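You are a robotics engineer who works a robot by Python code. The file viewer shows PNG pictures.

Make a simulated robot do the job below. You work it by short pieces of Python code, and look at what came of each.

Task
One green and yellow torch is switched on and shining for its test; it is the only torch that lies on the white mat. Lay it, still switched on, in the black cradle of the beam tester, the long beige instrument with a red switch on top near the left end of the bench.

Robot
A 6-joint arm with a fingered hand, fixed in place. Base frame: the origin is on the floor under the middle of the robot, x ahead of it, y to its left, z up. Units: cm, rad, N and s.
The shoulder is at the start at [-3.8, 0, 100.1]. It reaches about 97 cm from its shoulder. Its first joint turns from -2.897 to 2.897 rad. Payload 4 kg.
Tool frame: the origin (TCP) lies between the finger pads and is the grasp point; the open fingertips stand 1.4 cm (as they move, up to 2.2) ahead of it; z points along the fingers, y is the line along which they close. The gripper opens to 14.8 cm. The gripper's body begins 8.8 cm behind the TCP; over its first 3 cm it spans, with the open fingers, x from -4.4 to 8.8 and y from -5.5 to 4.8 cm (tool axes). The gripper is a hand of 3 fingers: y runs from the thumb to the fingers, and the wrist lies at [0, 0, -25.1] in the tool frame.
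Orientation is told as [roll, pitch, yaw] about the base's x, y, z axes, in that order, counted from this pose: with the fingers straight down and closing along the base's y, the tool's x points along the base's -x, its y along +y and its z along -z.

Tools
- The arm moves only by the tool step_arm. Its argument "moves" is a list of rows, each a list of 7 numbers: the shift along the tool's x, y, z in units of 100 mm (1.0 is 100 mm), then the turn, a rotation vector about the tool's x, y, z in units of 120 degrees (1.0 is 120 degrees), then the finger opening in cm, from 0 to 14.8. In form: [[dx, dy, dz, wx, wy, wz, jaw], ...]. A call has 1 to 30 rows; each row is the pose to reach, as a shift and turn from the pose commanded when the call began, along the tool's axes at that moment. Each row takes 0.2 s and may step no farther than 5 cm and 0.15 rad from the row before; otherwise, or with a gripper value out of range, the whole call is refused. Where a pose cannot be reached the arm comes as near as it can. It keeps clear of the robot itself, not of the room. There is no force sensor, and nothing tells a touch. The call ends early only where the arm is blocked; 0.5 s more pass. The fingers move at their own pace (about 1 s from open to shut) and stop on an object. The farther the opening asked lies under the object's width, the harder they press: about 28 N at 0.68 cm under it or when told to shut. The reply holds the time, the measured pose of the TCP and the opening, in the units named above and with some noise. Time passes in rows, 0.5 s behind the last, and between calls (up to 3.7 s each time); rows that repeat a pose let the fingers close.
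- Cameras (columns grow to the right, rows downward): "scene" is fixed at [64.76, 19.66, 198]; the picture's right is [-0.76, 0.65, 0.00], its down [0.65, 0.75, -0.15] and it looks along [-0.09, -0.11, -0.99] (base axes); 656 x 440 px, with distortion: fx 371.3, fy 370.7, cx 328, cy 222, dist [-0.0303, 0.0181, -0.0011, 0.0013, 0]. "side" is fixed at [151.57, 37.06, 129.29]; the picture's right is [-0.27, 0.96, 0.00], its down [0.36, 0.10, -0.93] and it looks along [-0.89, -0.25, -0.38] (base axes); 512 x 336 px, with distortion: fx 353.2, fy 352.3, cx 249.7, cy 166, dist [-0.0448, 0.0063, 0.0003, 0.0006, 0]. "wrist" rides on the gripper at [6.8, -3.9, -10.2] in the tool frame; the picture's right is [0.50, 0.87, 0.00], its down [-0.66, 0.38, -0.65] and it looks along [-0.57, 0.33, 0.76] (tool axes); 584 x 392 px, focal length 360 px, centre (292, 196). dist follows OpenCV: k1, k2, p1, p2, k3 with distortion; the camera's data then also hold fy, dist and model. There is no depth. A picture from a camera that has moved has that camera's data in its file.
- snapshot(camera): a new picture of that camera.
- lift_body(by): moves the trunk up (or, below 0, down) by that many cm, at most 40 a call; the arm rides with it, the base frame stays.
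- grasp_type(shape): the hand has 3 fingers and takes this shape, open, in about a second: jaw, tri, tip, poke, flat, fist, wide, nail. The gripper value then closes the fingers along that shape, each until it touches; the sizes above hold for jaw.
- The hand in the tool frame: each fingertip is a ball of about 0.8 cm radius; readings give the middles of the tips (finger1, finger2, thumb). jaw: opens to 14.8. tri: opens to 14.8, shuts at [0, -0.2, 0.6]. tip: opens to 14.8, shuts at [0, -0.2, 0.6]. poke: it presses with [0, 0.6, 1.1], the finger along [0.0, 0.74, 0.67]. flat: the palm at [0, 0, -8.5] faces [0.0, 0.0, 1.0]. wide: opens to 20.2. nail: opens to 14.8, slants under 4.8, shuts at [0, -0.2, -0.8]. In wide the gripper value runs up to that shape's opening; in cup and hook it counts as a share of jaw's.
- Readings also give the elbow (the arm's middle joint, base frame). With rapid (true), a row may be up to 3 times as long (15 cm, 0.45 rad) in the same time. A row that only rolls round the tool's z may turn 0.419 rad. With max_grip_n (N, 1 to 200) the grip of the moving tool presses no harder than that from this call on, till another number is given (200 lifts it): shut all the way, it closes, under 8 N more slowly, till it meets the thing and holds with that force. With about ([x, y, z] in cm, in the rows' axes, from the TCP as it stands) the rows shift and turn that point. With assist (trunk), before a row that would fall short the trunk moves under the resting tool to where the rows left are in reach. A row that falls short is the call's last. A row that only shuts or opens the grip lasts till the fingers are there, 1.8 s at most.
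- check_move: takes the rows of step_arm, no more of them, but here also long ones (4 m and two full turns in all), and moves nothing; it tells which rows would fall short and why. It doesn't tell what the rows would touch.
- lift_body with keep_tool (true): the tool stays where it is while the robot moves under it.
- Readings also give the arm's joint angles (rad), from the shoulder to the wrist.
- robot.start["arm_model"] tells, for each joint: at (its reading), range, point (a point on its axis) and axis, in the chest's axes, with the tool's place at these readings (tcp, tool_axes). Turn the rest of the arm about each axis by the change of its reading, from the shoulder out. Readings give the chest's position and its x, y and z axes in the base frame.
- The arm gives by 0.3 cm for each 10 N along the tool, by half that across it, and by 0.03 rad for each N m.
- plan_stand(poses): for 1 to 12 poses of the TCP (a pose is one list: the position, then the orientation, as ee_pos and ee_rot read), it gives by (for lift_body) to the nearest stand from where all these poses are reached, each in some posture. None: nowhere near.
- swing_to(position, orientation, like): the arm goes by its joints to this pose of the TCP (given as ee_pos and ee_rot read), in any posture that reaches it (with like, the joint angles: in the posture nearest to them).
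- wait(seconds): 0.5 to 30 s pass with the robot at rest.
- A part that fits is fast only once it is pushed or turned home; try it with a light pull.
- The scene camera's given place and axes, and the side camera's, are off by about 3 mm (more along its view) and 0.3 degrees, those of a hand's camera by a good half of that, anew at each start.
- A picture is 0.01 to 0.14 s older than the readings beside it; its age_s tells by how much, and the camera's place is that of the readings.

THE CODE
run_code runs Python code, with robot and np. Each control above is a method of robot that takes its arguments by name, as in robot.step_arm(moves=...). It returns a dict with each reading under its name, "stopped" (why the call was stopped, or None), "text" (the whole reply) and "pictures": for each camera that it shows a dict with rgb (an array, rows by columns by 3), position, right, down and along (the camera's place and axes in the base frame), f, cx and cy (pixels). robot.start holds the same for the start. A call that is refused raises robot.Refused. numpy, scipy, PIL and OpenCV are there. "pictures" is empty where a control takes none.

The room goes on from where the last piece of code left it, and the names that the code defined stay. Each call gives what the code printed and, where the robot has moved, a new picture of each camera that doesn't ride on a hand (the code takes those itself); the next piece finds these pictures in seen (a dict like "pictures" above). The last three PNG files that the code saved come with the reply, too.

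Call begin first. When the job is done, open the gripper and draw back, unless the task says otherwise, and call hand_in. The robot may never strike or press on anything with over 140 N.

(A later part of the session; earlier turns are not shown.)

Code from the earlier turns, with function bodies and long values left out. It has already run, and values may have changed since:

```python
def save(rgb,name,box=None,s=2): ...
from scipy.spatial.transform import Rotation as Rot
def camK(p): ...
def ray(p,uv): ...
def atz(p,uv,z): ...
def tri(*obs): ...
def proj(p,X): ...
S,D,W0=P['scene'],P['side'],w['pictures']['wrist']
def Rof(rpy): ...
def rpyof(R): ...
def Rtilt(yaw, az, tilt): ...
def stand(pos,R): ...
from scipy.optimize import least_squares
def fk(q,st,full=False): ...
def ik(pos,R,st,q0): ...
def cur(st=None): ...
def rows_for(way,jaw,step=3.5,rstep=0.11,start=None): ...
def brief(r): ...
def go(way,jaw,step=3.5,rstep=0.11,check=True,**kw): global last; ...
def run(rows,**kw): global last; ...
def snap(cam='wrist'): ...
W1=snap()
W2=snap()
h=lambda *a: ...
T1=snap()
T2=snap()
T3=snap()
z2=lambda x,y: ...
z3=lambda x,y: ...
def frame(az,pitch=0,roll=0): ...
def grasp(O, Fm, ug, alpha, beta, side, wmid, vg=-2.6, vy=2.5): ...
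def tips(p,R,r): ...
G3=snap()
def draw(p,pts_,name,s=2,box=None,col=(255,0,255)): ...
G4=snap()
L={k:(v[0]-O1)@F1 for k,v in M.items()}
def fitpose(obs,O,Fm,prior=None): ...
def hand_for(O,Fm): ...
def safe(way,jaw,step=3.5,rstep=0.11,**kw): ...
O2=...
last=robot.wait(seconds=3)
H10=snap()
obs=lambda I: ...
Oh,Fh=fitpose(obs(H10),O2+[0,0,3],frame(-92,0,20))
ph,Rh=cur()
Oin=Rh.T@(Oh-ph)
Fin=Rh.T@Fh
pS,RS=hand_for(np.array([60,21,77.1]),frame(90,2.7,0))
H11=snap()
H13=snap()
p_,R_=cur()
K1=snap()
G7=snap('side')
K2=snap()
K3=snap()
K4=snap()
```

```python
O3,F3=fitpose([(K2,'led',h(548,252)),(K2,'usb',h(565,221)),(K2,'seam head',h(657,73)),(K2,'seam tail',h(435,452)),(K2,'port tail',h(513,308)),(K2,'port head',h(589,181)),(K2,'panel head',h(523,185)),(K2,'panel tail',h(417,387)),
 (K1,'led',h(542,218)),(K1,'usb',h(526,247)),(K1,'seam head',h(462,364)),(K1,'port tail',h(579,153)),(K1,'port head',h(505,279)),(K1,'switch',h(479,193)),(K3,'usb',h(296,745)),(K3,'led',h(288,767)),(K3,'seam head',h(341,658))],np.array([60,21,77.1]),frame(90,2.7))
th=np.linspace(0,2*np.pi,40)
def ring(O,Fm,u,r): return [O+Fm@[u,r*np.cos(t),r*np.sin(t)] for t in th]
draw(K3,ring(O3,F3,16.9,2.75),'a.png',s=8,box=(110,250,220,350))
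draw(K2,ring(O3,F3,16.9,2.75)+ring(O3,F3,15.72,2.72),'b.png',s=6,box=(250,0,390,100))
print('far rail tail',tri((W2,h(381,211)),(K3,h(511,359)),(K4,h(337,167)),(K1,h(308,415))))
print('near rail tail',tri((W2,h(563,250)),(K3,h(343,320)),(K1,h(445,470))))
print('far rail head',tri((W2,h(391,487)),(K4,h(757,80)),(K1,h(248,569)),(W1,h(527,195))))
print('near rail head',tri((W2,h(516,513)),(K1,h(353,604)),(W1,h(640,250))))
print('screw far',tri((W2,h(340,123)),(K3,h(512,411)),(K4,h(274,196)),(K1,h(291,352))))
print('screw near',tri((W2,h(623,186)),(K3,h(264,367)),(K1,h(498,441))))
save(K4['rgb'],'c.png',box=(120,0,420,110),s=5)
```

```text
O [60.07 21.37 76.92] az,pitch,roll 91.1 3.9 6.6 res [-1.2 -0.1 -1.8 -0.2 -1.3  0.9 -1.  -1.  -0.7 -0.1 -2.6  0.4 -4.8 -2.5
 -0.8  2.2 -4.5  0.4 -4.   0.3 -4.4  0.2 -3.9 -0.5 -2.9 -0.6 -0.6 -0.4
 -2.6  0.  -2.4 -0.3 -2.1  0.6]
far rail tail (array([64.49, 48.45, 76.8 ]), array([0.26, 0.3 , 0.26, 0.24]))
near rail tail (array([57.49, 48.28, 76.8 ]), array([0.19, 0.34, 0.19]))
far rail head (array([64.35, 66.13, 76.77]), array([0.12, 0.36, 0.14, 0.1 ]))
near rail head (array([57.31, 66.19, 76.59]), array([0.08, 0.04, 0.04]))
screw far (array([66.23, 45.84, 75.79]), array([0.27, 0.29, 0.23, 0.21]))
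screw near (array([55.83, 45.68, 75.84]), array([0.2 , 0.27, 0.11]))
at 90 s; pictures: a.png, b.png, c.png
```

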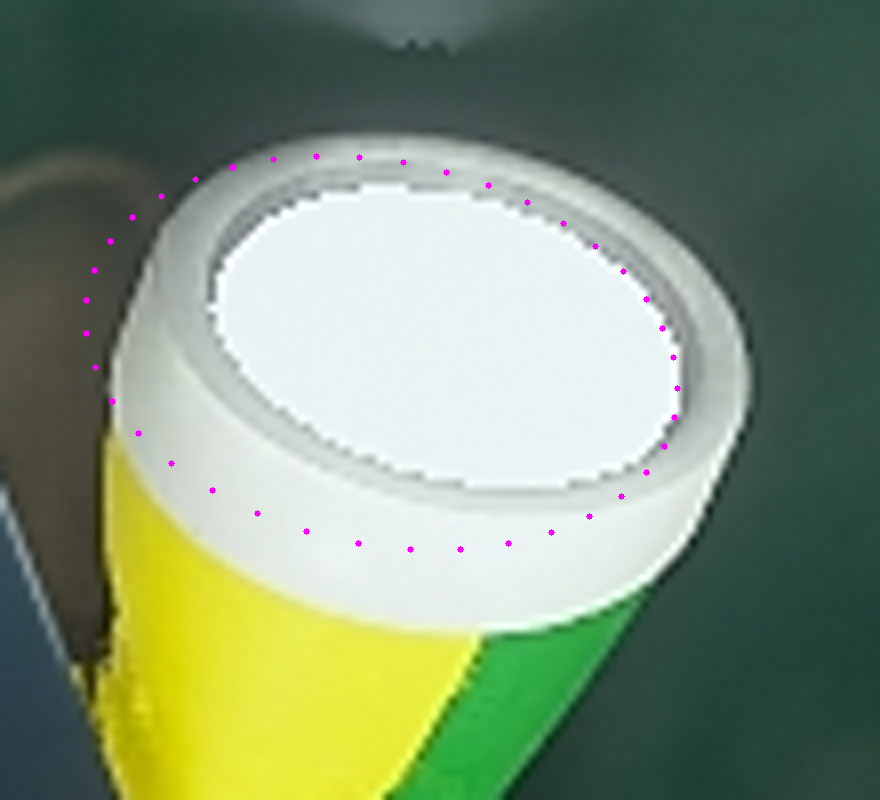

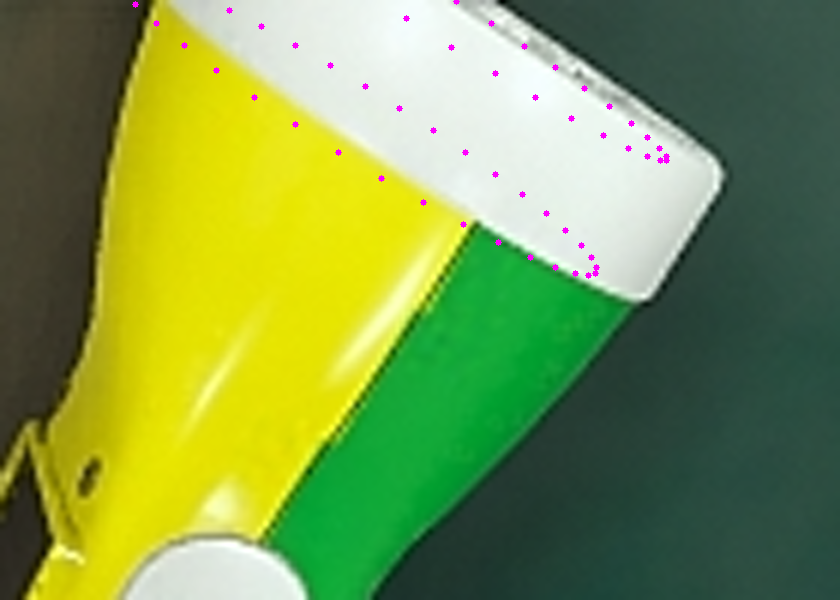

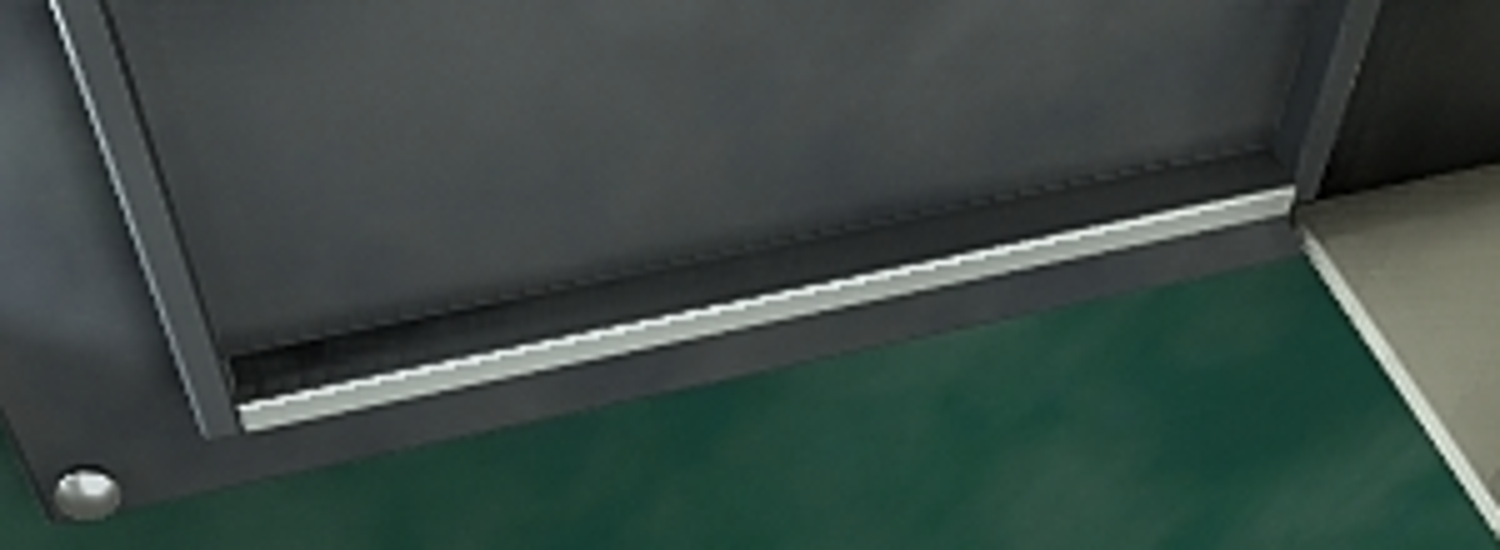

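```python
def corr(p,c):
    B=np.stack([p['right'],p['down'],p['along']],1).astype(float)
    Bn=B@Rot.from_rotvec(c[3:6]).as_matrix()
    d=dict(p);d['position']=np.array(p['position'])+B@c[:3];d['right'],d['down'],d['along']=Bn.T
    return d
world={
'frt':[(W0,(773,441)),(W2,(381,211)),(K3,(511,359)),(K4,(337,167)),(K1,(308,415))],
'nrt':[(W0,(838,379)),(W2,(563,250)),(K3,(343,320)),(K1,(445,470))],
'frh':[(W0,(942,517)),(W2,(391,487)),(K4,(757,80)),(K1,(248,569)),(W1,(527,195))],
'nrh':[(W0,(1015,467)),(W2,(516,513)),(K1,(353,604)),(W1,(640,250))],
'sf':[(W0,(727,434)),(W2,(340,123)),(K3,(512,411)),(K4,(274,196)),(K1,(291,352))],
'sn':[(W0,(823,337)),(W2,(623,186)),(K3,(264,367)),(K1,(498,441))],
'rivet':[(W0,(367,449)),(K2,(822,484))],
'rivet2':[(K3,(894,126)),(K4,(654,296)),(W1,(269,24))],
'scr3':[(K3,(876,221)),(K4,(588,335)),(W0,(740,600))],
'm1':[(T1,(421,275)),(T3,(347,280))],'m2':[(T2,(802,210)),(T3,(810,301))],'m3':[(T2,(833,15)),(T3,(1016,198))],
}
u2=lambda a:(a[0]*2+.5,a[1]*2+.5)
tor1={'led':[(T1,(589,129)),(T2,(626,368)),(T3,(641,281)),(G3,(509,359)),(G4,(494,488))],
'usb':[(T1,(572,154)),(T2,(619,386)),(T3,(612,289)),(G3,(486,389)),(G4,(468,517))],
'seam head':[(T2,u2(z2(331,1104))),(T3,u2(z3(215,634))),(G3,(410,518)),(G4,(384,650))],
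'seam tail':[(T2,u2(z2(678,220))),(T3,u2(z3(1275,318))),(G4,(871,24))],
'port tail':[(T2,u2(z2(495,678))),(T3,u2(z3(762,457))),(G3,(558,284)),(G4,(558,407))],
'switch':[(T1,(508,108)),(T2,(565,359)),(T3,(586,213)),(G3,(383,320)),(G4,(346,435))],
'zero':[(T1,(539,67)),(T2,(581,328)),(T3,(638,204)),(G3,(427,265)),(G4,(396,373))],
'panel tail':[(T2,u2(z2(706,398))),(T3,u2(z3(1088,436))),(G3,(742,113)),(G4,(794,212))],
'panel head':[(T2,u2(z2(495,856))),(T3,u2(z3(530,578))),(G4,(526,502))],
'plate top tail':[(T2,u2(z2(528,192))),(T3,u2(z3(1236,188)))],'plate bot tail':[(T2,u2(z2(473,116))),(T3,u2(z3(1190,85)))]}
tor2={'led':[(K1,(542,218)),(K2,(548,252)),(K3,(288,767)),(H13,(489,477))],
'usb':[(K1,(526,247)),(K2,(565,221)),(K3,(296,745)),(H13,(463,510))],
'seam head':[(K1,(462,364)),(K2,(657,73)),(K3,(341,658)),(H13,(374,647))],
'port tail':[(K1,(579,153)),(K2,(513,308)),(H13,(552,388))],
'switch':[(K1,(479,193)),(H13,(388,402))]}
groups=[('w',world),('t1',tor1),('t2',tor2)]
def resid(c,verbose=False):
    out=[];X={}
    for g,G in groups:
        for k,ob in G.items():
            o=[(corr(p,c),h(*uv)) for p,uv in ob]
            x,e=tri(*o);X[g,k]=x
            rr=np.concatenate([proj(p,x)[0]-np.array(uv) for p,uv in o])
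            out+=list(rr)
            if verbose: print(g,k,x,np.abs(rr).max().round(1))
    out+=list(c[:3]/0.2)+list(c[3:]/0.004)
    return (np.array(out),X) if verbose else np.array(out)
print(np.sqrt(np.mean(resid(np.zeros(6))**2)))
s=least_squares(resid,np.zeros(6),loss='soft_l1',x_scale=[.1,.1,.1,.002,.002,.002],diff_step=None)
CC=s.x;print(CC[:3],np.degrees(CC[3:]),np.sqrt(np.mean(s.fun**2)))
_,X=resid(CC,True)
```

```text
1.5508598699127947
[-0.15  0.18 -0.25] [-0.11 -0.01 -0.07] 0.6871825568924032
w frt [64.41 48.3  77.21] 1.4
w nrt [57.47 48.21 77.24] 1.0
w frh [64.35 65.97 77.18] 1.7
w nrh [57.38 66.16 77.03] 0.6
w sf [66.16 45.69 76.22] 1.5
w sn [55.8  45.64 76.25] 0.9
w rivet [81.89 23.06 75.59] 0.3
w rivet2 [81.81 64.65 75.6 ] 1.0
w scr3 [82.94 60.03 76.44] 0.6
w m1 [ 68.38 -51.09  75.61] 0.1
w m2 [ 80.88 -33.42  75.23] 0.6
w m3 [ 78.9  -24.43  75.29] 0.1
t1 led [ 70.89 -37.78  79.99] 1.4
t1 usb [ 70.67 -38.91  80.02] 1.2
t1 seam head [ 69.63 -43.81  80.85] 2.0
t1 seam tail [ 72.86 -28.55  79.35] 1.1
t1 port tail [ 71.43 -35.49  79.76] 1.4
t1 switch [ 68.63 -38.83  77.92] 1.8
t1 zero [ 69.31 -37.04  77.79] 1.7
t1 panel tail [ 73.96 -31.31  79.23] 2.5
t1 panel head [ 72.35 -39.74  79.5 ] 1.7
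t1 plate top tail [ 71.16 -28.55  78.49] 0.4
t1 plate bot tail [ 71.14 -28.65  76.32] 0.5
t2 led [60.13 30.62 80.07] 0.7
t2 usb [60.11 31.78 80.1 ] 1.5
t2 seam head [60.08 36.79 80.95] 0.8
t2 port tail [60.11 28.29 79.8 ] 1.0
t2 switch [62.06 32.11 78.2 ] 1.5
at 90 s; pictures: none, as the robot has not moved
```

```python
cK=lambda p:corr(p,CC)
z4=lambda x,y:(120+(x+.5)/5-.5,(y+.5)/5-.5)
def atx(p,uv,x):
    o,v=ray(p,uv);return o+v*(x-o[0])/v[0]
for top,bot in (((240,408),(230,360)),((1293,187),(1275,150))):
    a=atz(cK(K4),z4(*top),77.15);b=atx(cK(K4),z4(*bot),a[0]);print('inner top',a,'inner bottom',b)
print('outer top',atz(cK(K4),z4(246,432),77.15),atz(cK(K4),z4(1290,212),77.15))
print('tail wall inner',atz(cK(K4),z4(100,0),77.1),atz(cK(K4),z4(228,370),77.1),'outer',atz(cK(K4),z4(205,437),77.1))
print('head wall inner',atz(cK(K4),z4(1355,0),77.1),atz(cK(K4),z4(1296,185),77.1),'outer',atz(cK(K4),z4(1383,0),77.1))
# torch frame from corrected points
P1={k:X['t1',k] for k in tor1}
d=P1['seam head']-P1['seam tail'];azc=np.degrees(np.arctan2(d[1],d[0]))
wv=P1['switch']-(P1['plate top tail']+P1['plate bot tail'])/2;print(azc,np.degrees(np.arctan2(wv[2],np.hypot(*wv[:2]))))
F1c=frame(azc,2.7);O1c=P1['seam tail']-F1c@[0.1,0,2.0]
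Lold=L;L={k:(v-O1c)@F1c for k,v in P1.items()};L['port head']=Lold['port head']
for k in L: print(k,L[k])
O3,F3=fitpose([(cK(p),k,h(*uv)) for k,ob in tor2.items() for p,uv in ob]+[(cK(K2),'seam tail',h(435,452)),(cK(K2),'panel head',h(523,185)),(cK(K2),'panel tail',h(417,387))],np.array([60,21,77.4]),frame(90,2.7))
draw(cK(K3),ring(O3,F3,17.0,2.75),'a.png',s=8,box=(110,250,220,350))
draw(cK(K2),ring(O3,F3,17.0,2.75)+ring(O3,F3,15.72,2.75),'b.png',s=6,box=(250,0,390,100))
draw(cK(K1),ring(O3,F3,17.0,2.75)+ring(O3,F3,15.72,2.75),'c.png',s=8,box=(180,120,290,215))
```

```text
inner top [64.32 48.39 77.15] inner bottom [64.32 48.44 76.14]
inner top [64.28 66.   77.15] inner bottom [64.28 66.12 76.22]
outer top [64.8  48.36 77.15] [64.8  66.1  77.15]
tail wall inner [57.96 48.29 77.1 ] [63.63 48.39 77.1 ] outer [64.78 47.77 77.1 ]
head wall inner [60.99 66.07 77.1 ] [64.3  66.09 77.1 ] outer [61.08 66.59 77.1 ]
-101.95919619588872 2.7765977697261413
led [ 9.55 -0.02  2.19]
usb [10.7   0.    2.16]
seam head [15.75  0.    2.77]
seam tail [0.1 0.  2. ]
port tail [7.2  0.04 2.07]
switch [10.95 -2.01  0.05]
zero [ 9.06 -1.71  0.02]
panel tail [2.57 1.65 1.76]
panel head [11.15  1.82  1.63]
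plate top tail [ 0.41 -1.66  1.12]
plate bot tail [ 0.41 -1.67 -1.05]
port head [12.05 -0.15  2.06]
O [60.23 21.23 77.33] az,pitch,roll 90.6 3.3 -0.1 res [-0.8  0.   0.7  0.4  0.6 -0.6 -0.3  0.3 -0.4 -0.1  0.4  0.3  0.5 -0.3
  1.2  0.6 -0.4  0.2  0.2  0.6  0.2  0.1  0.5  1.9  0.4 -0.7  1.   0.1
  0.7  0.6 -1.7 -1.7  0.6 -2.5  0.1 -0.  -2.6 -3.5  0.5  1. ]
at 90 s; pictures: a.png, b.png, c.png
```

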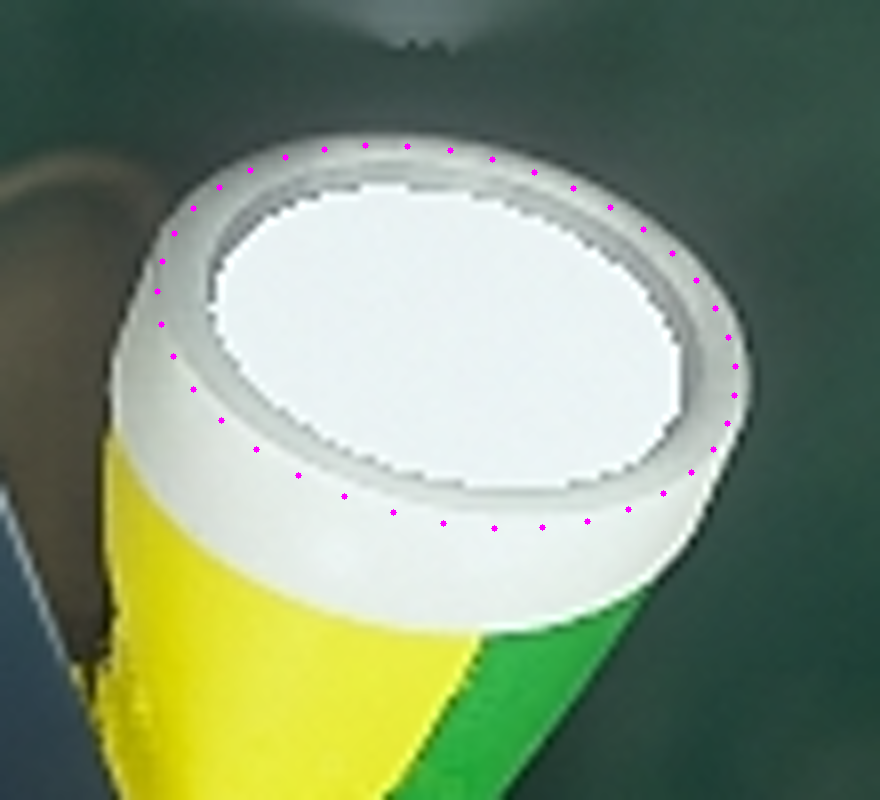

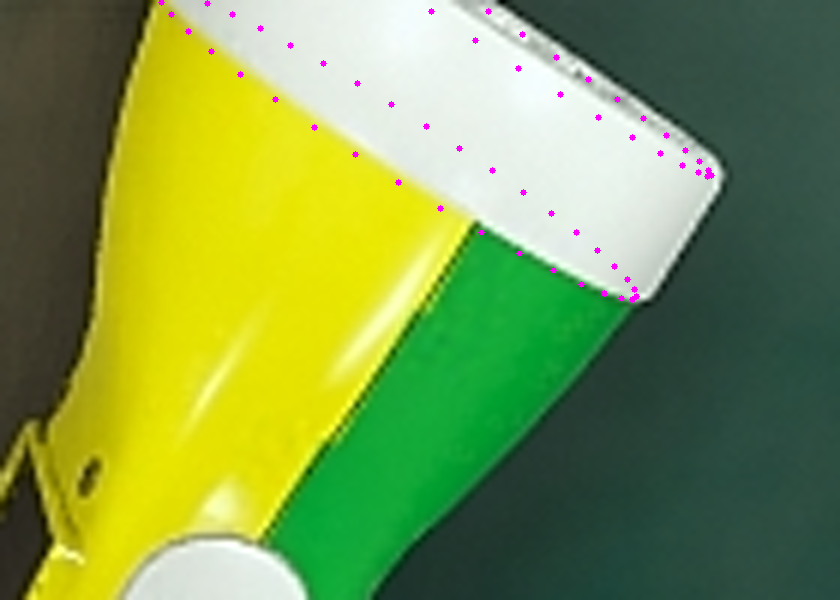

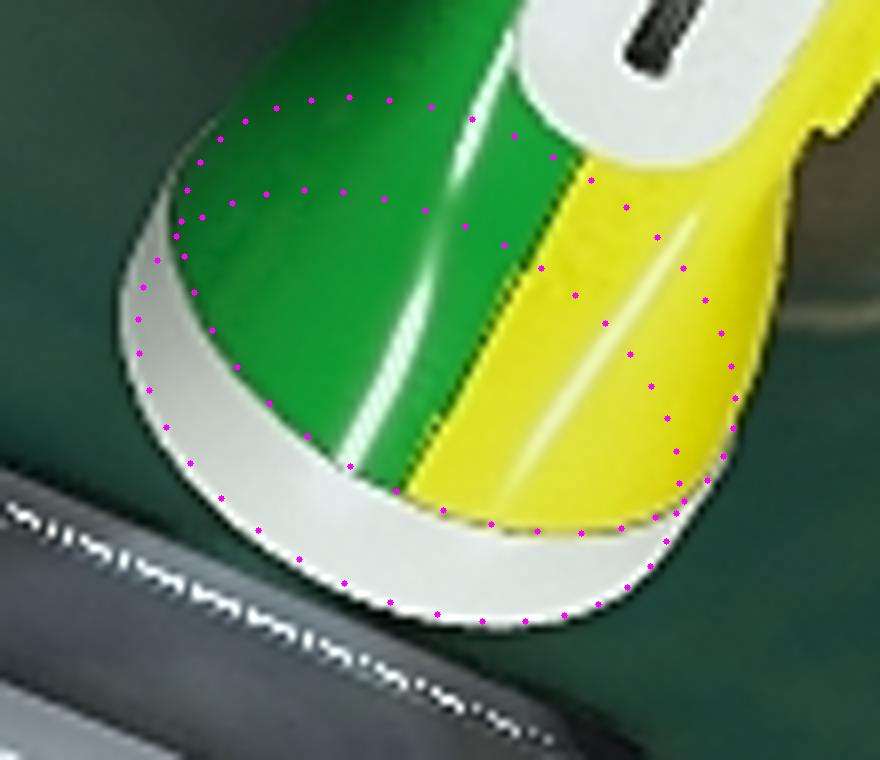

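```python
def pinch_pose(O,Fm,ug,beta,wmid=0.2):
    u,v,w_=Fm.T;b=np.radians(beta)
    x=u*np.cos(b)+w_*np.sin(b);z=u*np.sin(b)-w_*np.cos(b);y=np.cross(z,x)
    R=np.stack([x,y,z],1)
    return O+u*ug+w_*wmid+0.85*y-0.45*z,R
print(frame(90,2.7,20))
for ug in (6.0,6.6):
  for beta in (20,25,30):
    s=''
    for roll in (12,15,18,21,24):
        p,R=pinch_pose(np.array([60.6,48.55,78.4]),frame(90,2.7,-roll),ug,beta)
        q,e=ik(p,R,last,[-.72,1,0,.5,0,1,.7])
        q2,e2=ik(p+[0,0,4],R,last,[-.72,1,0,.5,0,1,.7])
        s+=f' | roll {roll}: el {q[3]:.2f}/{q2[3]:.2f} e {e:.2f}/{e2:.2f}'
    print(ug,beta,s)
print(R)
```

```text
[[ 0.   -0.94  0.34]
 [ 1.   -0.02 -0.04]
 [ 0.05  0.34  0.94]]
6.0 20  | roll 12: el 0.21/0.21 e 1.47/1.94 | roll 15: el 0.21/0.21 e 0.83/1.31 | roll 18: el 0.21/0.21 e 0.20/0.68 | roll 21: el 0.48/0.21 e 0.00/0.05 | roll 24: el 0.64/0.53 e 0.00/0.00
6.0 25  | roll 12: el 0.21/0.21 e 0.71/1.17 | roll 15: el 0.21/0.21 e 0.08/0.54 | roll 18: el 0.52/0.33 e 0.00/0.00 | roll 21: el 0.66/0.56 e 0.00/0.00 | roll 24: el 0.76/0.69 e 0.00/0.00
6.0 30  | roll 12: el 0.21/0.21 e 0.00/0.44 | roll 15: el 0.54/0.38 e 0.00/0.00 | roll 18: el 0.67/0.58 e 0.00/0.00 | roll 21: el 0.77/0.70 e 0.00/0.00 | roll 24: el 0.86/0.80 e 0.00/0.00
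6.6 20  | roll 12: el 0.21/0.21 e 1.70/2.17 | roll 15: el 0.21/0.21 e 1.07/1.55 | roll 18: el 0.21/0.21 e 0.44/0.92 | roll 21: el 0.39/0.21 e 0.00/0.29 | roll 24: el 0.58/0.45 e 0.00/0.00
6.6 25  | roll 12: el 0.21/0.21 e 0.93/1.39 | roll 15: el 0.21/0.21 e 0.31/0.77 | roll 18: el 0.44/0.21 e 0.00/0.14 | roll 21: el 0.61/0.50 e 0.00/0.00 | roll 24: el 0.73/0.64 e 0.00/0.00
6.6 30  | roll 12: el 0.21/0.21 e 0.23/0.66 | roll 15: el 0.47/0.21 e 0.00/0.05 | roll 18: el 0.62/0.52 e 0.00/0.00 | roll 21: el 0.73/0.66 e 0.00/0.00 | roll 24: el 0.82/0.76 e 0.00/0.00
[[-0.2   0.91  0.35]
 [ 0.84 -0.02  0.54]
 [ 0.5   0.41 -0.77]]
at 90 s; pictures: none, as the robot has not moved
```

```python
O3t=np.array([60.23,21.23,77.33-0.12]);F3t=frame(90.6,2.8)
pP,RP=pinch_pose(O3t,F3t,6.2,15,0.25)
pA=pP+0.45*RP[:,1]
print((tips(pA,RP,4.6)-O3t)@F3t,tips(pA,RP,4.6)[:,2])
print((tips(pP,RP,3.4)-O3t)@F3t)
print(ik(pP,RP,last,last['joint angles']))
safe([([58,36,92],Rtilt(-80,60,16)),(pA+[0,0,11],RP)],7.6,rstep=0.12)
safe([(pA+[0,0,4.5],RP)],7.6,step=1.5)
K5=snap();p_,R_=cur()
draw(cK(K5),list(tips(pP,RP,3.4))+[O3+F3@L[k] for k in ('led','usb','seam tail','port tail','panel tail','panel head')],'a.png')
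G7=snap('side');save(G7['rgb'],'b.png',box=(250,150,400,260),s=7)
```

```text
[[10.09 -3.6   1.14]
 [ 2.39 -3.6  -0.93]
 [ 6.24  3.3   0.11]] [78.84 76.4  77.62]
[[ 9.08 -2.55  0.87]
 [ 3.39 -2.55 -0.66]
 [ 6.24  2.55  0.11]]
(array([-0.32,  0.7 ,  0.  ,  0.96,  0.24,  1.17,  0.22]), np.float64(2.7211623283625065e-13))
t 92.8 pos [61.6, 27.25, 89.17] rot [0.001, 0.316, -1.558] w 7.52 q [-0.332, 0.7, 0.0, 0.648, 0.225, 1.473, 0.295] stopped None chest [-5.06, -0.05, 90.39]
t 94.2 pos [61.44, 27.24, 82.59] rot [0.003, 0.304, -1.556] w 7.52 q [-0.328, 0.689, 0.0, 0.853, 0.222, 1.285, 0.25] stopped None chest [-5.05, -0.06, 90.39]
at 94 s; pictures: scene, side, a.png, b.png
```

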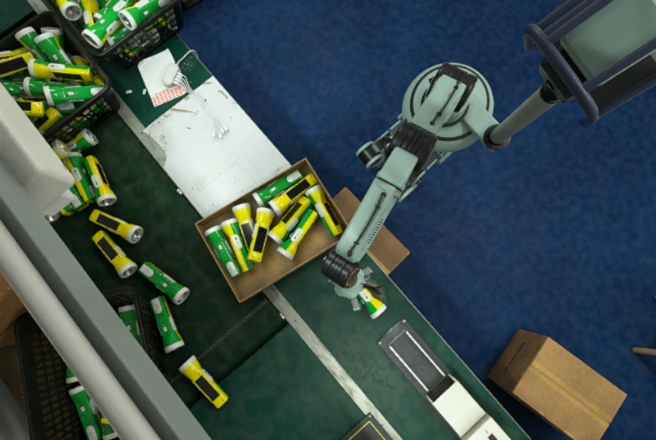

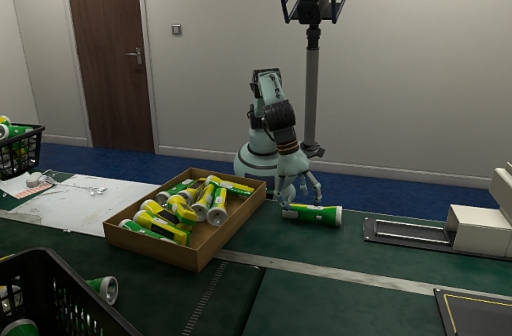

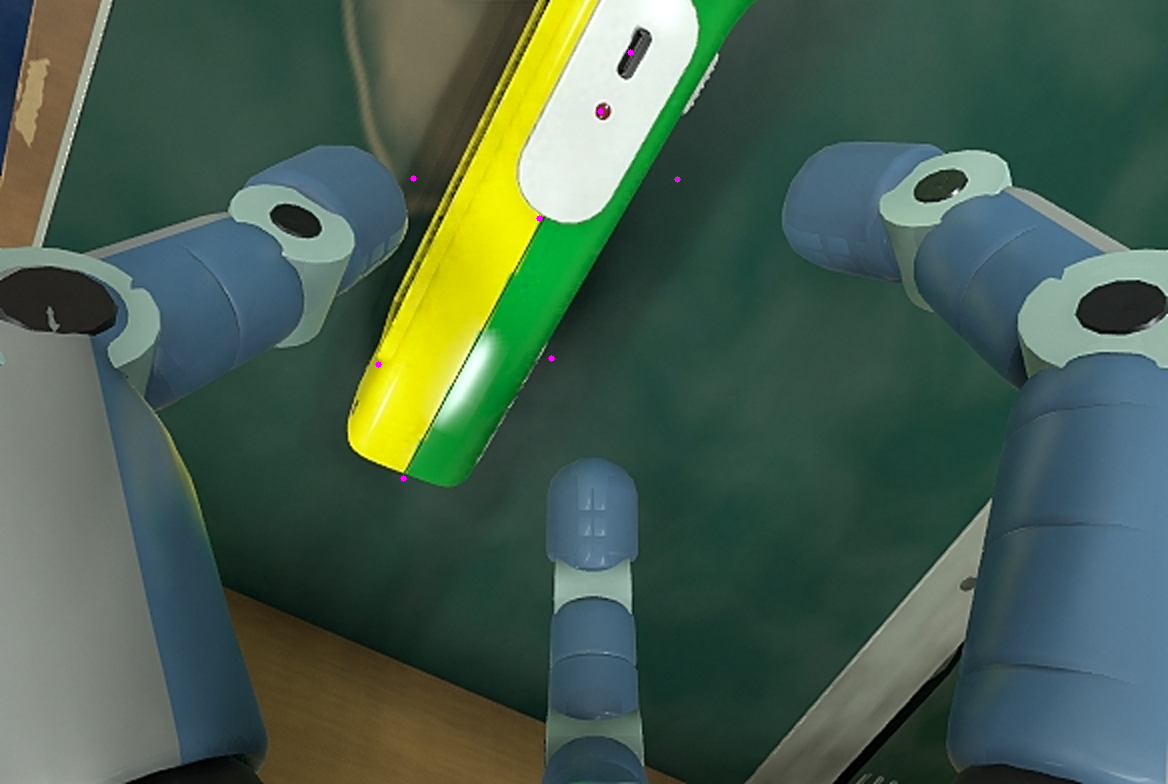

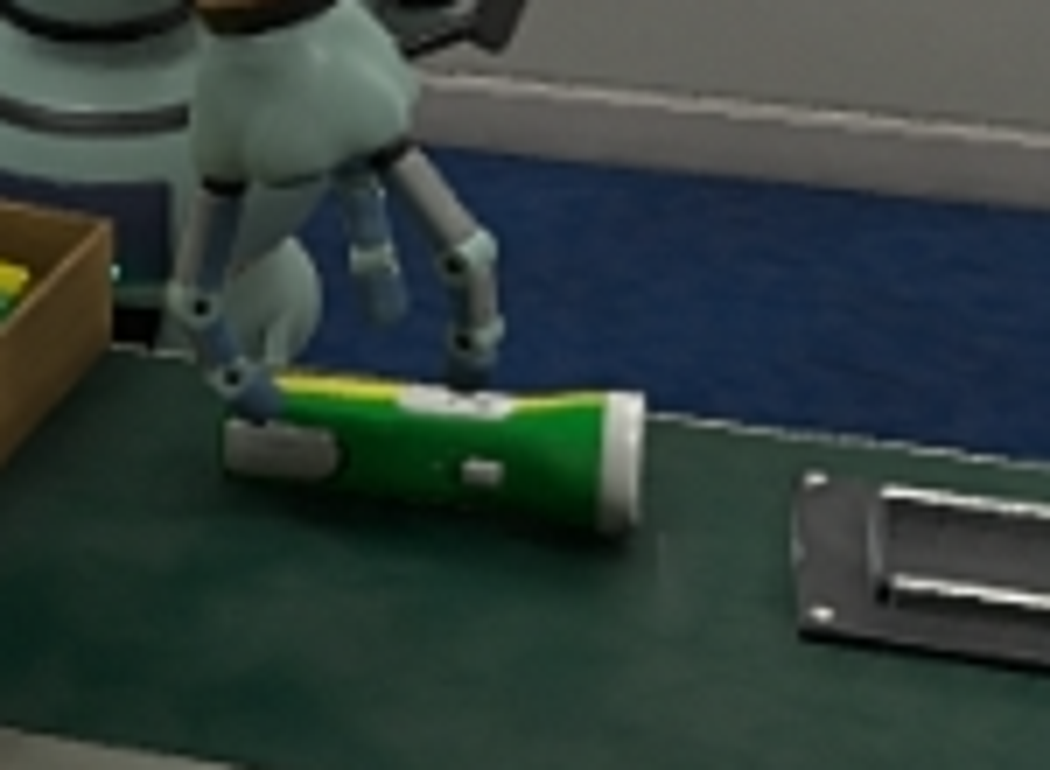

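```python
safe([(pA,RP)],7.6,step=0.7)
run([[0,0,0,0,0,0,6.6]]);print(last['fingertips'])
safe([(pP+0.15*RP[:,1],RP)],6.6)
run([[0,0,0,0,0,0,5.9]]);print(last['fingertips'])
K6=snap();save(K6['rgb'],'a.png')
p_,R_=cur();tp=p_+(R_@np.array(last['fingertips']).T).T;print((tp-O3t)@F3t)
G7=snap('side');save(G7['rgb'],'b.png',box=(250,150,400,260),s=7)
```

```text
t 95.8 pos [61.34, 27.33, 78.27] rot [-0.005, 0.309, -1.567] w 7.52 q [-0.321, 0.714, 0.0, 0.93, 0.237, 1.192, 0.227] stopped None chest [-5.03, -0.05, 90.39]
t 96.7 pos [61.25, 27.26, 78.29] rot [-0.006, 0.31, -1.567] w 6.41 q [-0.321, 0.714, 0.0, 0.93, 0.237, 1.192, 0.227] stopped None chest [-5.04, -0.06, 90.39]
[[3.35, 1.97, 0.58], [-3.46, 1.99, 0.66], [-0.04, -4.07, 0.58]]
t 97.5 pos [61.29, 27.2, 78.13] rot [0.001, 0.314, -1.556] w 6.52 q [-0.318, 0.705, 0.0, 0.949, 0.246, 1.176, 0.208] stopped None chest [-5.04, -0.06, 90.39]
t 98.4 pos [61.28, 27.2, 78.12] rot [0.001, 0.314, -1.556] w 5.83 q [-0.319, 0.707, 0.0, 0.949, 0.246, 1.176, 0.208] stopped None chest [-5.04, -0.06, 90.39]
[[3.18, 1.83, 0.65], [-3.25, 1.83, 0.57], [-0.05, -3.79, 0.57]]
[[ 9.24 -2.93  0.83]
 [ 3.02 -2.96 -0.78]
 [ 6.08  2.68  0.05]]
at 98 s; pictures: scene, side, a.png, b.png
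```

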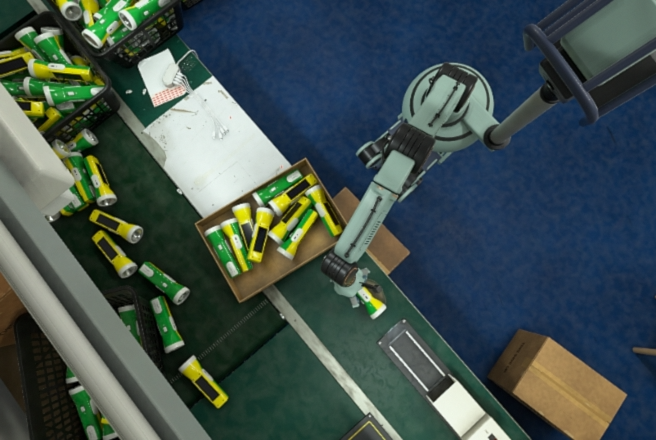

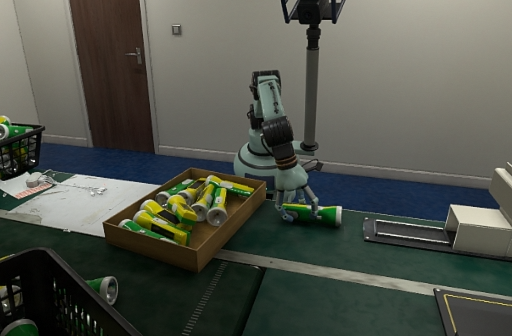

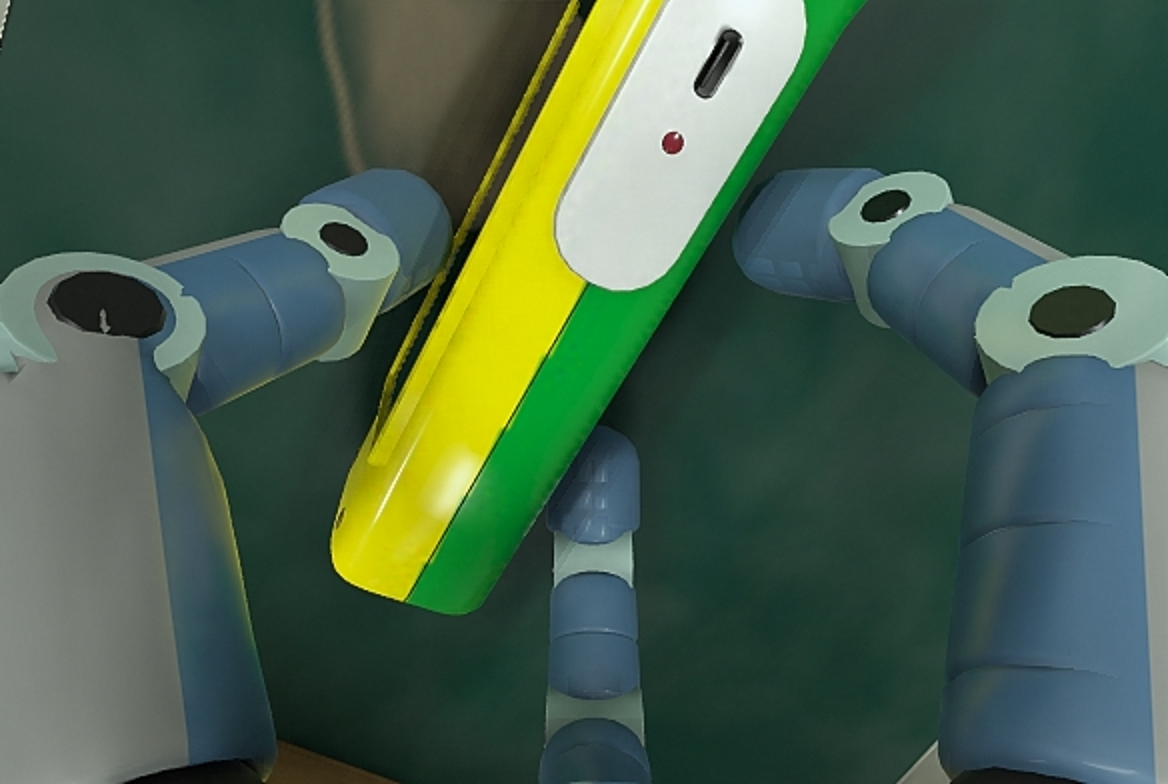

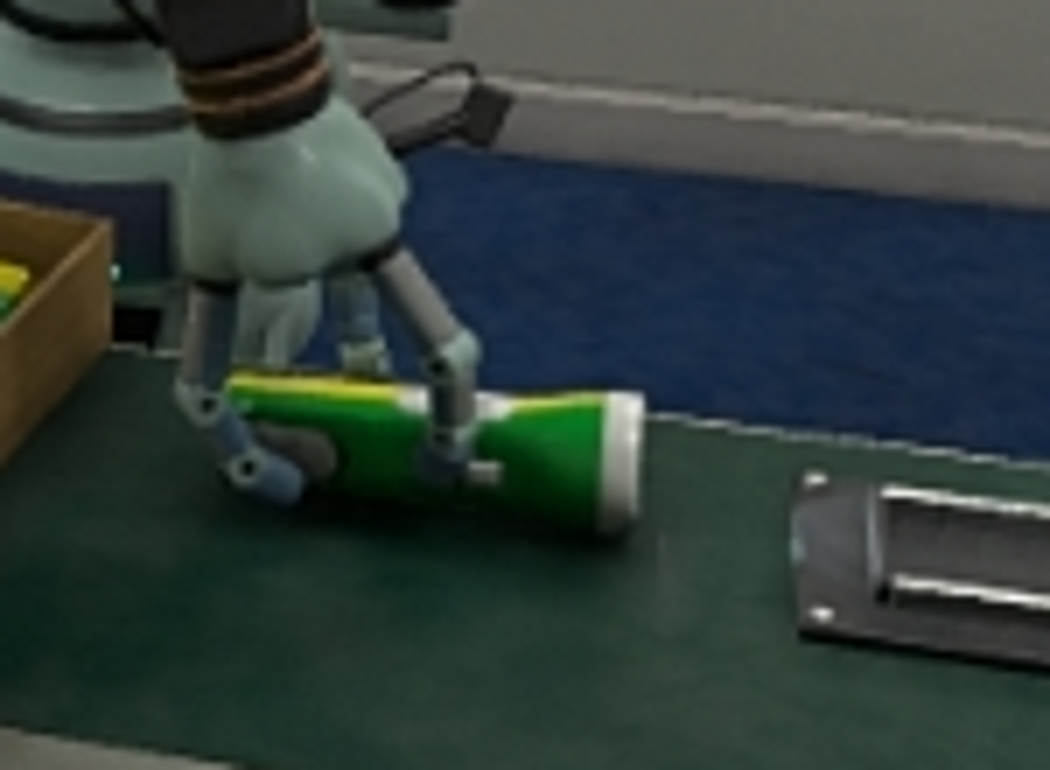

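```python
safe([(pP,RP)],5.9)
run([[0,0,0,0,0,0,0]],max_grip_n=20);print(last['fingertips'])
last=robot.wait(seconds=1.0);brief(last);print(last['fingertips'])
K7=snap();save(K7['rgb'],'a.png')
p_,R_=cur();tp=p_+(R_@np.array(last['fingertips']).T).T;print((tp-O3t)@F3t)
G7=snap('side');save(G7['rgb'],'b.png',box=(250,150,400,260),s=7)
```

```text
t 99.0 pos [60.93, 27.28, 78.16] rot [0.003, 0.314, -1.565] w 5.75 q [-0.323, 0.695, 0.0, 0.972, 0.244, 1.162, 0.218] stopped None chest [-5.06, -0.06, 90.39]
t 100.1 pos [60.95, 27.27, 78.13] rot [0.003, 0.314, -1.565] w 4.24 q [-0.323, 0.695, 0.0, 0.97, 0.244, 1.164, 0.218] stopped None chest [-5.04, -0.06, 90.39]
[[1.93, 1.49, 0.54], [-2.16, 1.48, 0.39], [-0.02, -3.01, 0.59]]
t 101.1 pos [60.96, 27.26, 78.14] rot [0.003, 0.314, -1.565] w 3.8 q [-0.323, 0.695, 0.0, 0.97, 0.244, 1.164, 0.218] stopped None chest [-5.04, -0.06, 90.39]
[[0.66, 1.45, 0.08], [-1.02, 1.43, 0.01], [-0.02, -3.01, 0.59]]
[[ 6.71 -2.25  0.73]
 [ 5.07 -2.22  0.36]
 [ 6.21  2.21  0.05]]
at 101 s; pictures: scene, side, a.png, b.png
```

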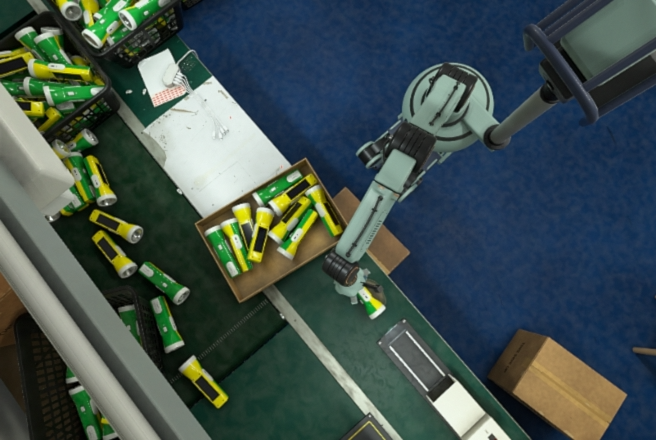

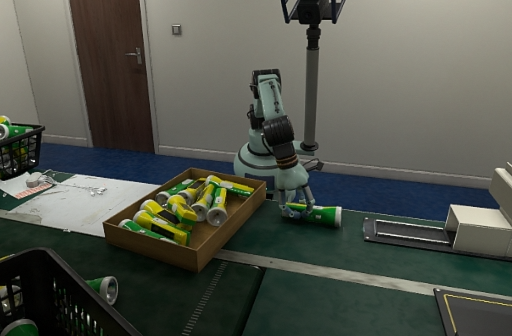

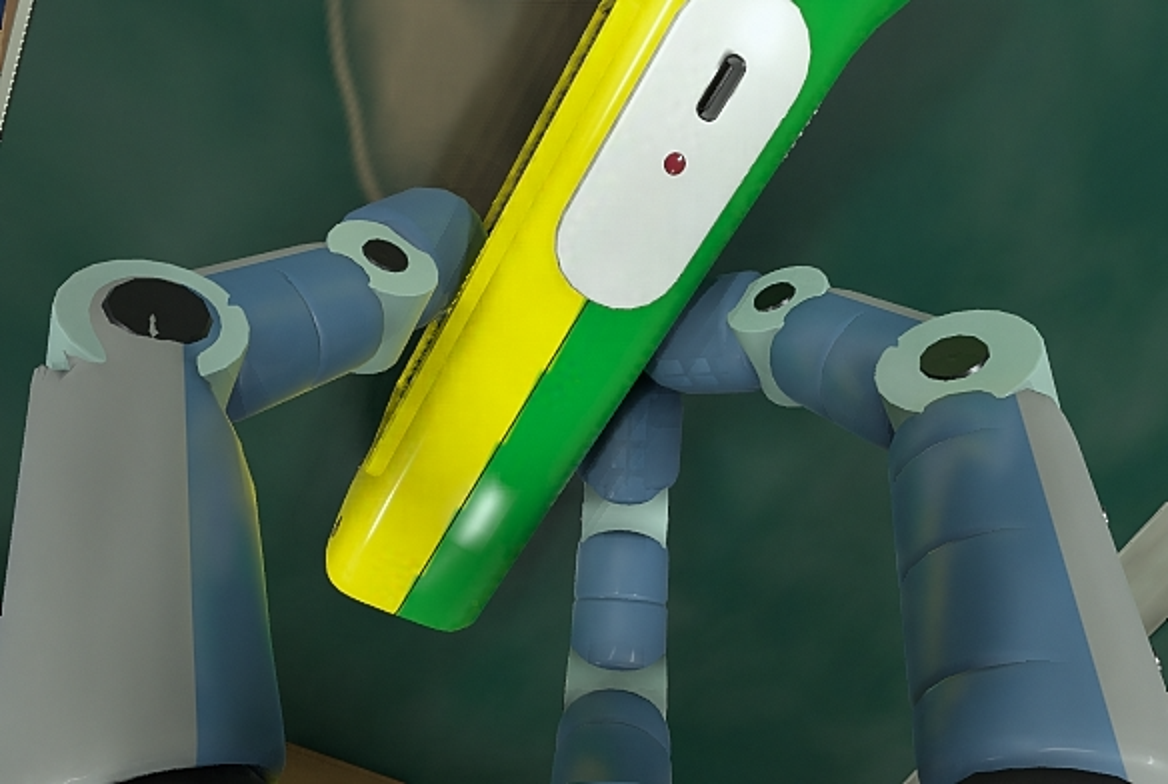

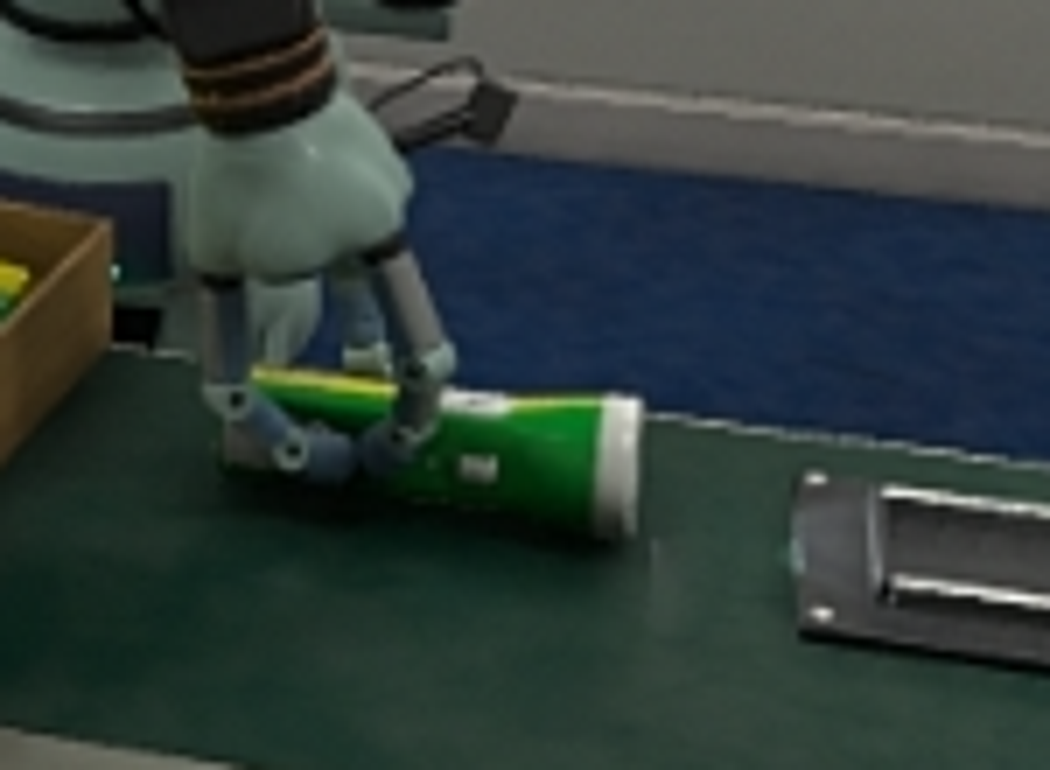

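```python
p_,R_=cur()
piv=p_+R_@[-0.1,0,0.3]
way=[]
for a in np.linspace(2.2,13,6):
    Rr=Rot.from_rotvec(np.radians(a)*np.array([1,0,0])).as_matrix()
    way.append((piv+Rr@(p_-piv),Rr@R_))
print(way[-1][1][:,2], 'tail knuckle',way[-1][0]+way[-1][1]@[-3.5,2.6,-2.5])
run([[0,0,0,0,0,0,0]],max_grip_n=8)
safe(way,0,max_grip_n=8);print(last['fingertips'])
run([[0,0,0,0,0,0,0]]*3,max_grip_n=28);print(last['fingertips'])
K8=snap();save(K8['rgb'],'a.png');stK8=dict(last)
G7=snap('side');save(G7['rgb'],'b.png',box=(250,150,400,260),s=7)
```

```text
[ 0.    0.51 -0.86] tail knuckle [63.58 22.91 78.48]
t 101.8 pos [60.96, 27.26, 78.15] rot [0.003, 0.314, -1.565] w 3.7 q [-0.323, 0.695, 0.0, 0.972, 0.244, 1.164, 0.218] stopped None chest [-5.04, -0.06, 90.39]
t 103.4 pos [60.94, 27.27, 78.11] rot [0.001, 0.535, -1.57] w 3.9 q [-0.241, 0.663, 0.0, 1.091, 0.529, 1.086, -0.005] stopped None chest [-5.03, -0.06, 90.39]
[[1.34, 1.44, 0.28], [-1.46, 1.43, 0.23], [0.0, -3.07, 0.67]]
t 104.2 pos [60.93, 27.28, 78.14] rot [0.004, 0.536, -1.57] w 3.56 q [-0.241, 0.663, 0.0, 1.091, 0.531, 1.087, -0.005] stopped None chest [-5.03, -0.06, 90.39]
[[0.31, 1.39, 0.0], [-0.74, 1.23, 0.01], [-0.02, -3.08, 0.56]]
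at 104 s; pictures: scene, side, a.png, b.png
```

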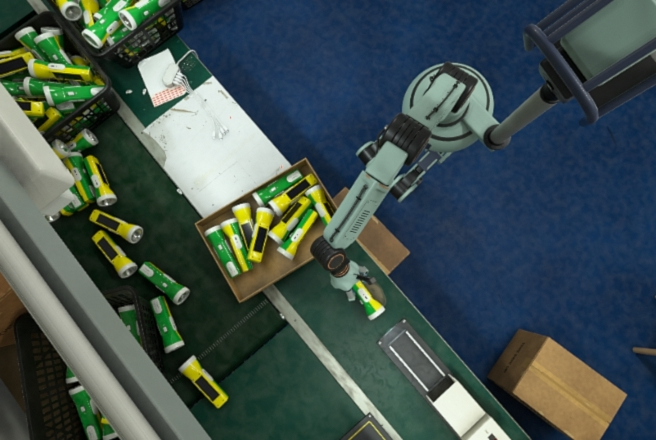

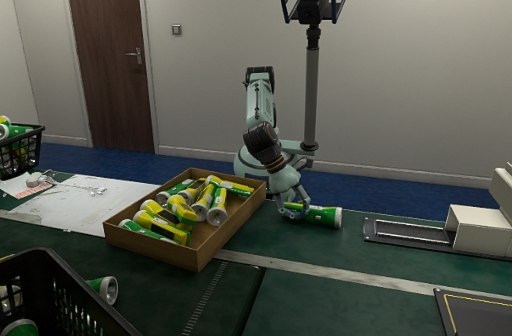

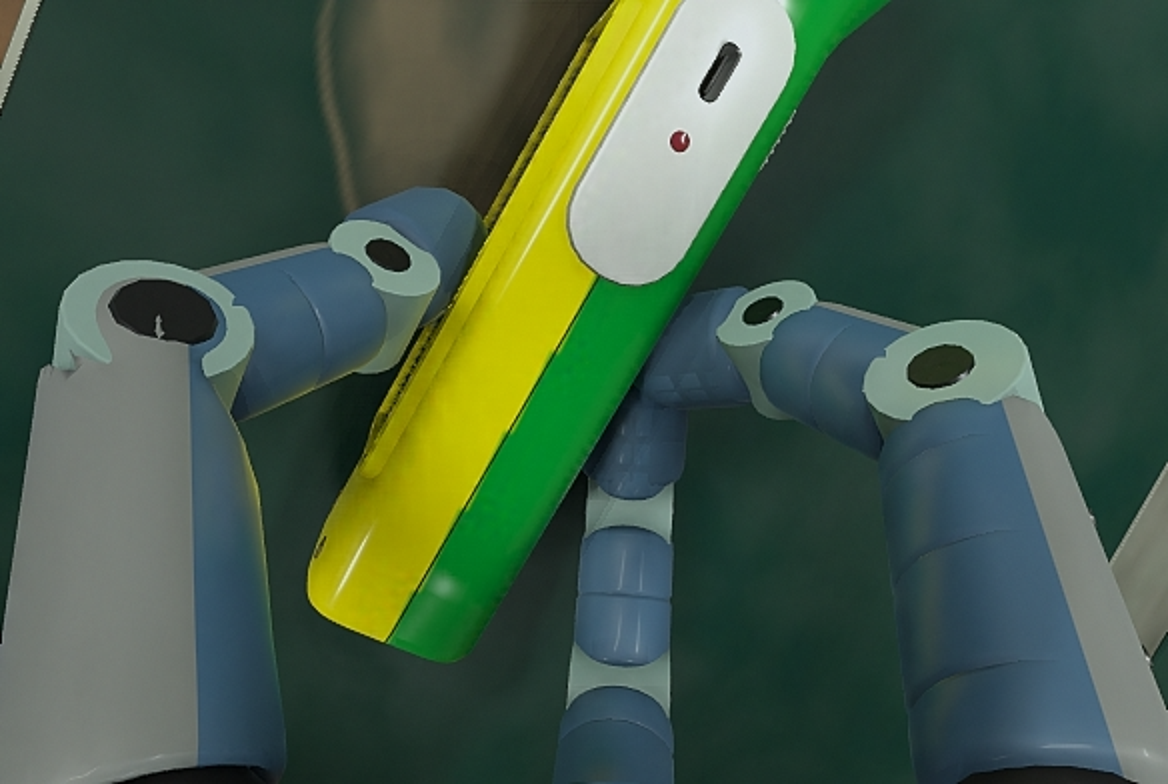

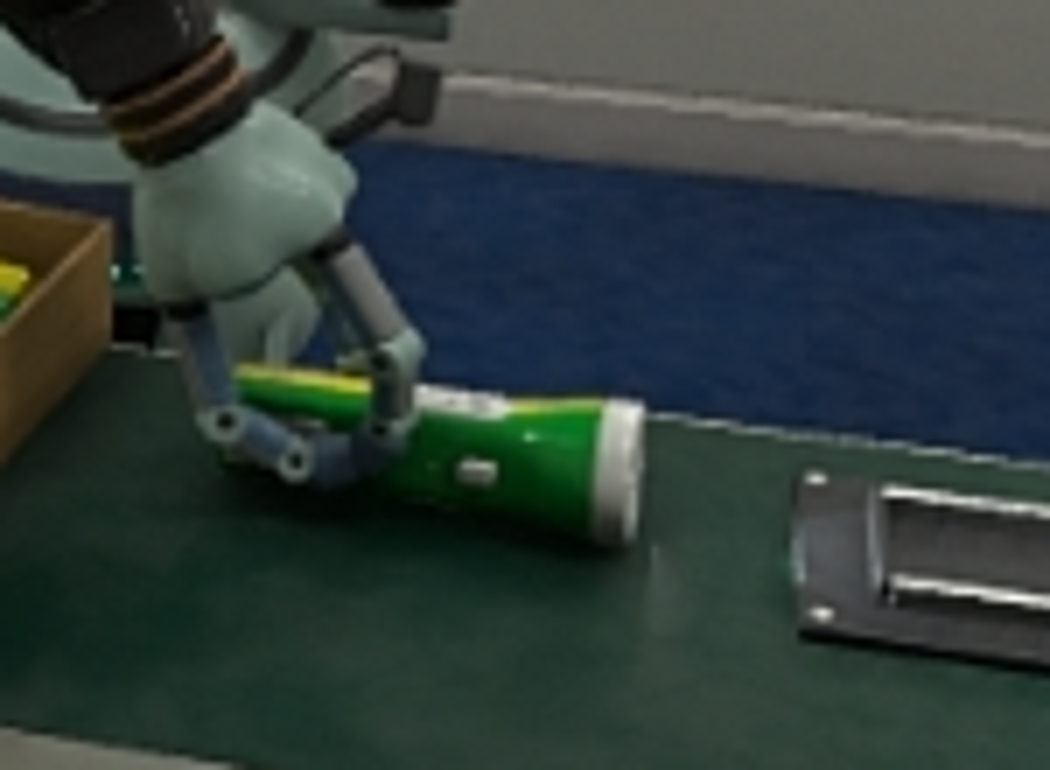

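```python
p_,R_=cur()
safe([(p_+[0,0,3.0],R_)],0,step=0.5,max_grip_n=28)
print(last['fingertips'])
K9=snap();save(K9['rgb'],'a.png')
last=robot.wait(seconds=4);brief(last);print(last['fingertips'])
K10=snap();save(K10['rgb'],'c.png');stK10=dict(last)
G7=snap('side');save(G7['rgb'],'b.png',box=(250,150,400,260),s=7)
```

```text
t 105.7 pos [60.93, 27.32, 81.31] rot [0.004, 0.536, -1.57] w 3.52 q [-0.244, 0.634, 0.0, 1.056, 0.513, 1.141, 0.033] stopped None chest [-5.04, -0.06, 90.39]
[[0.43, 1.29, 0.05], [-0.74, 1.23, 0.01], [-0.02, -3.08, 0.56]]
t 109.7 pos [60.95, 27.33, 81.29] rot [0.004, 0.536, -1.57] w 3.49 q [-0.244, 0.634, 0.0, 1.056, 0.513, 1.141, 0.033] stopped None chest [-5.03, -0.06, 90.39]
[[0.63, 1.15, 0.07], [-0.7, 1.14, -0.11], [-0.01, -3.27, 0.7]]
at 110 s; pictures: scene, side, a.png, c.png, b.png
```

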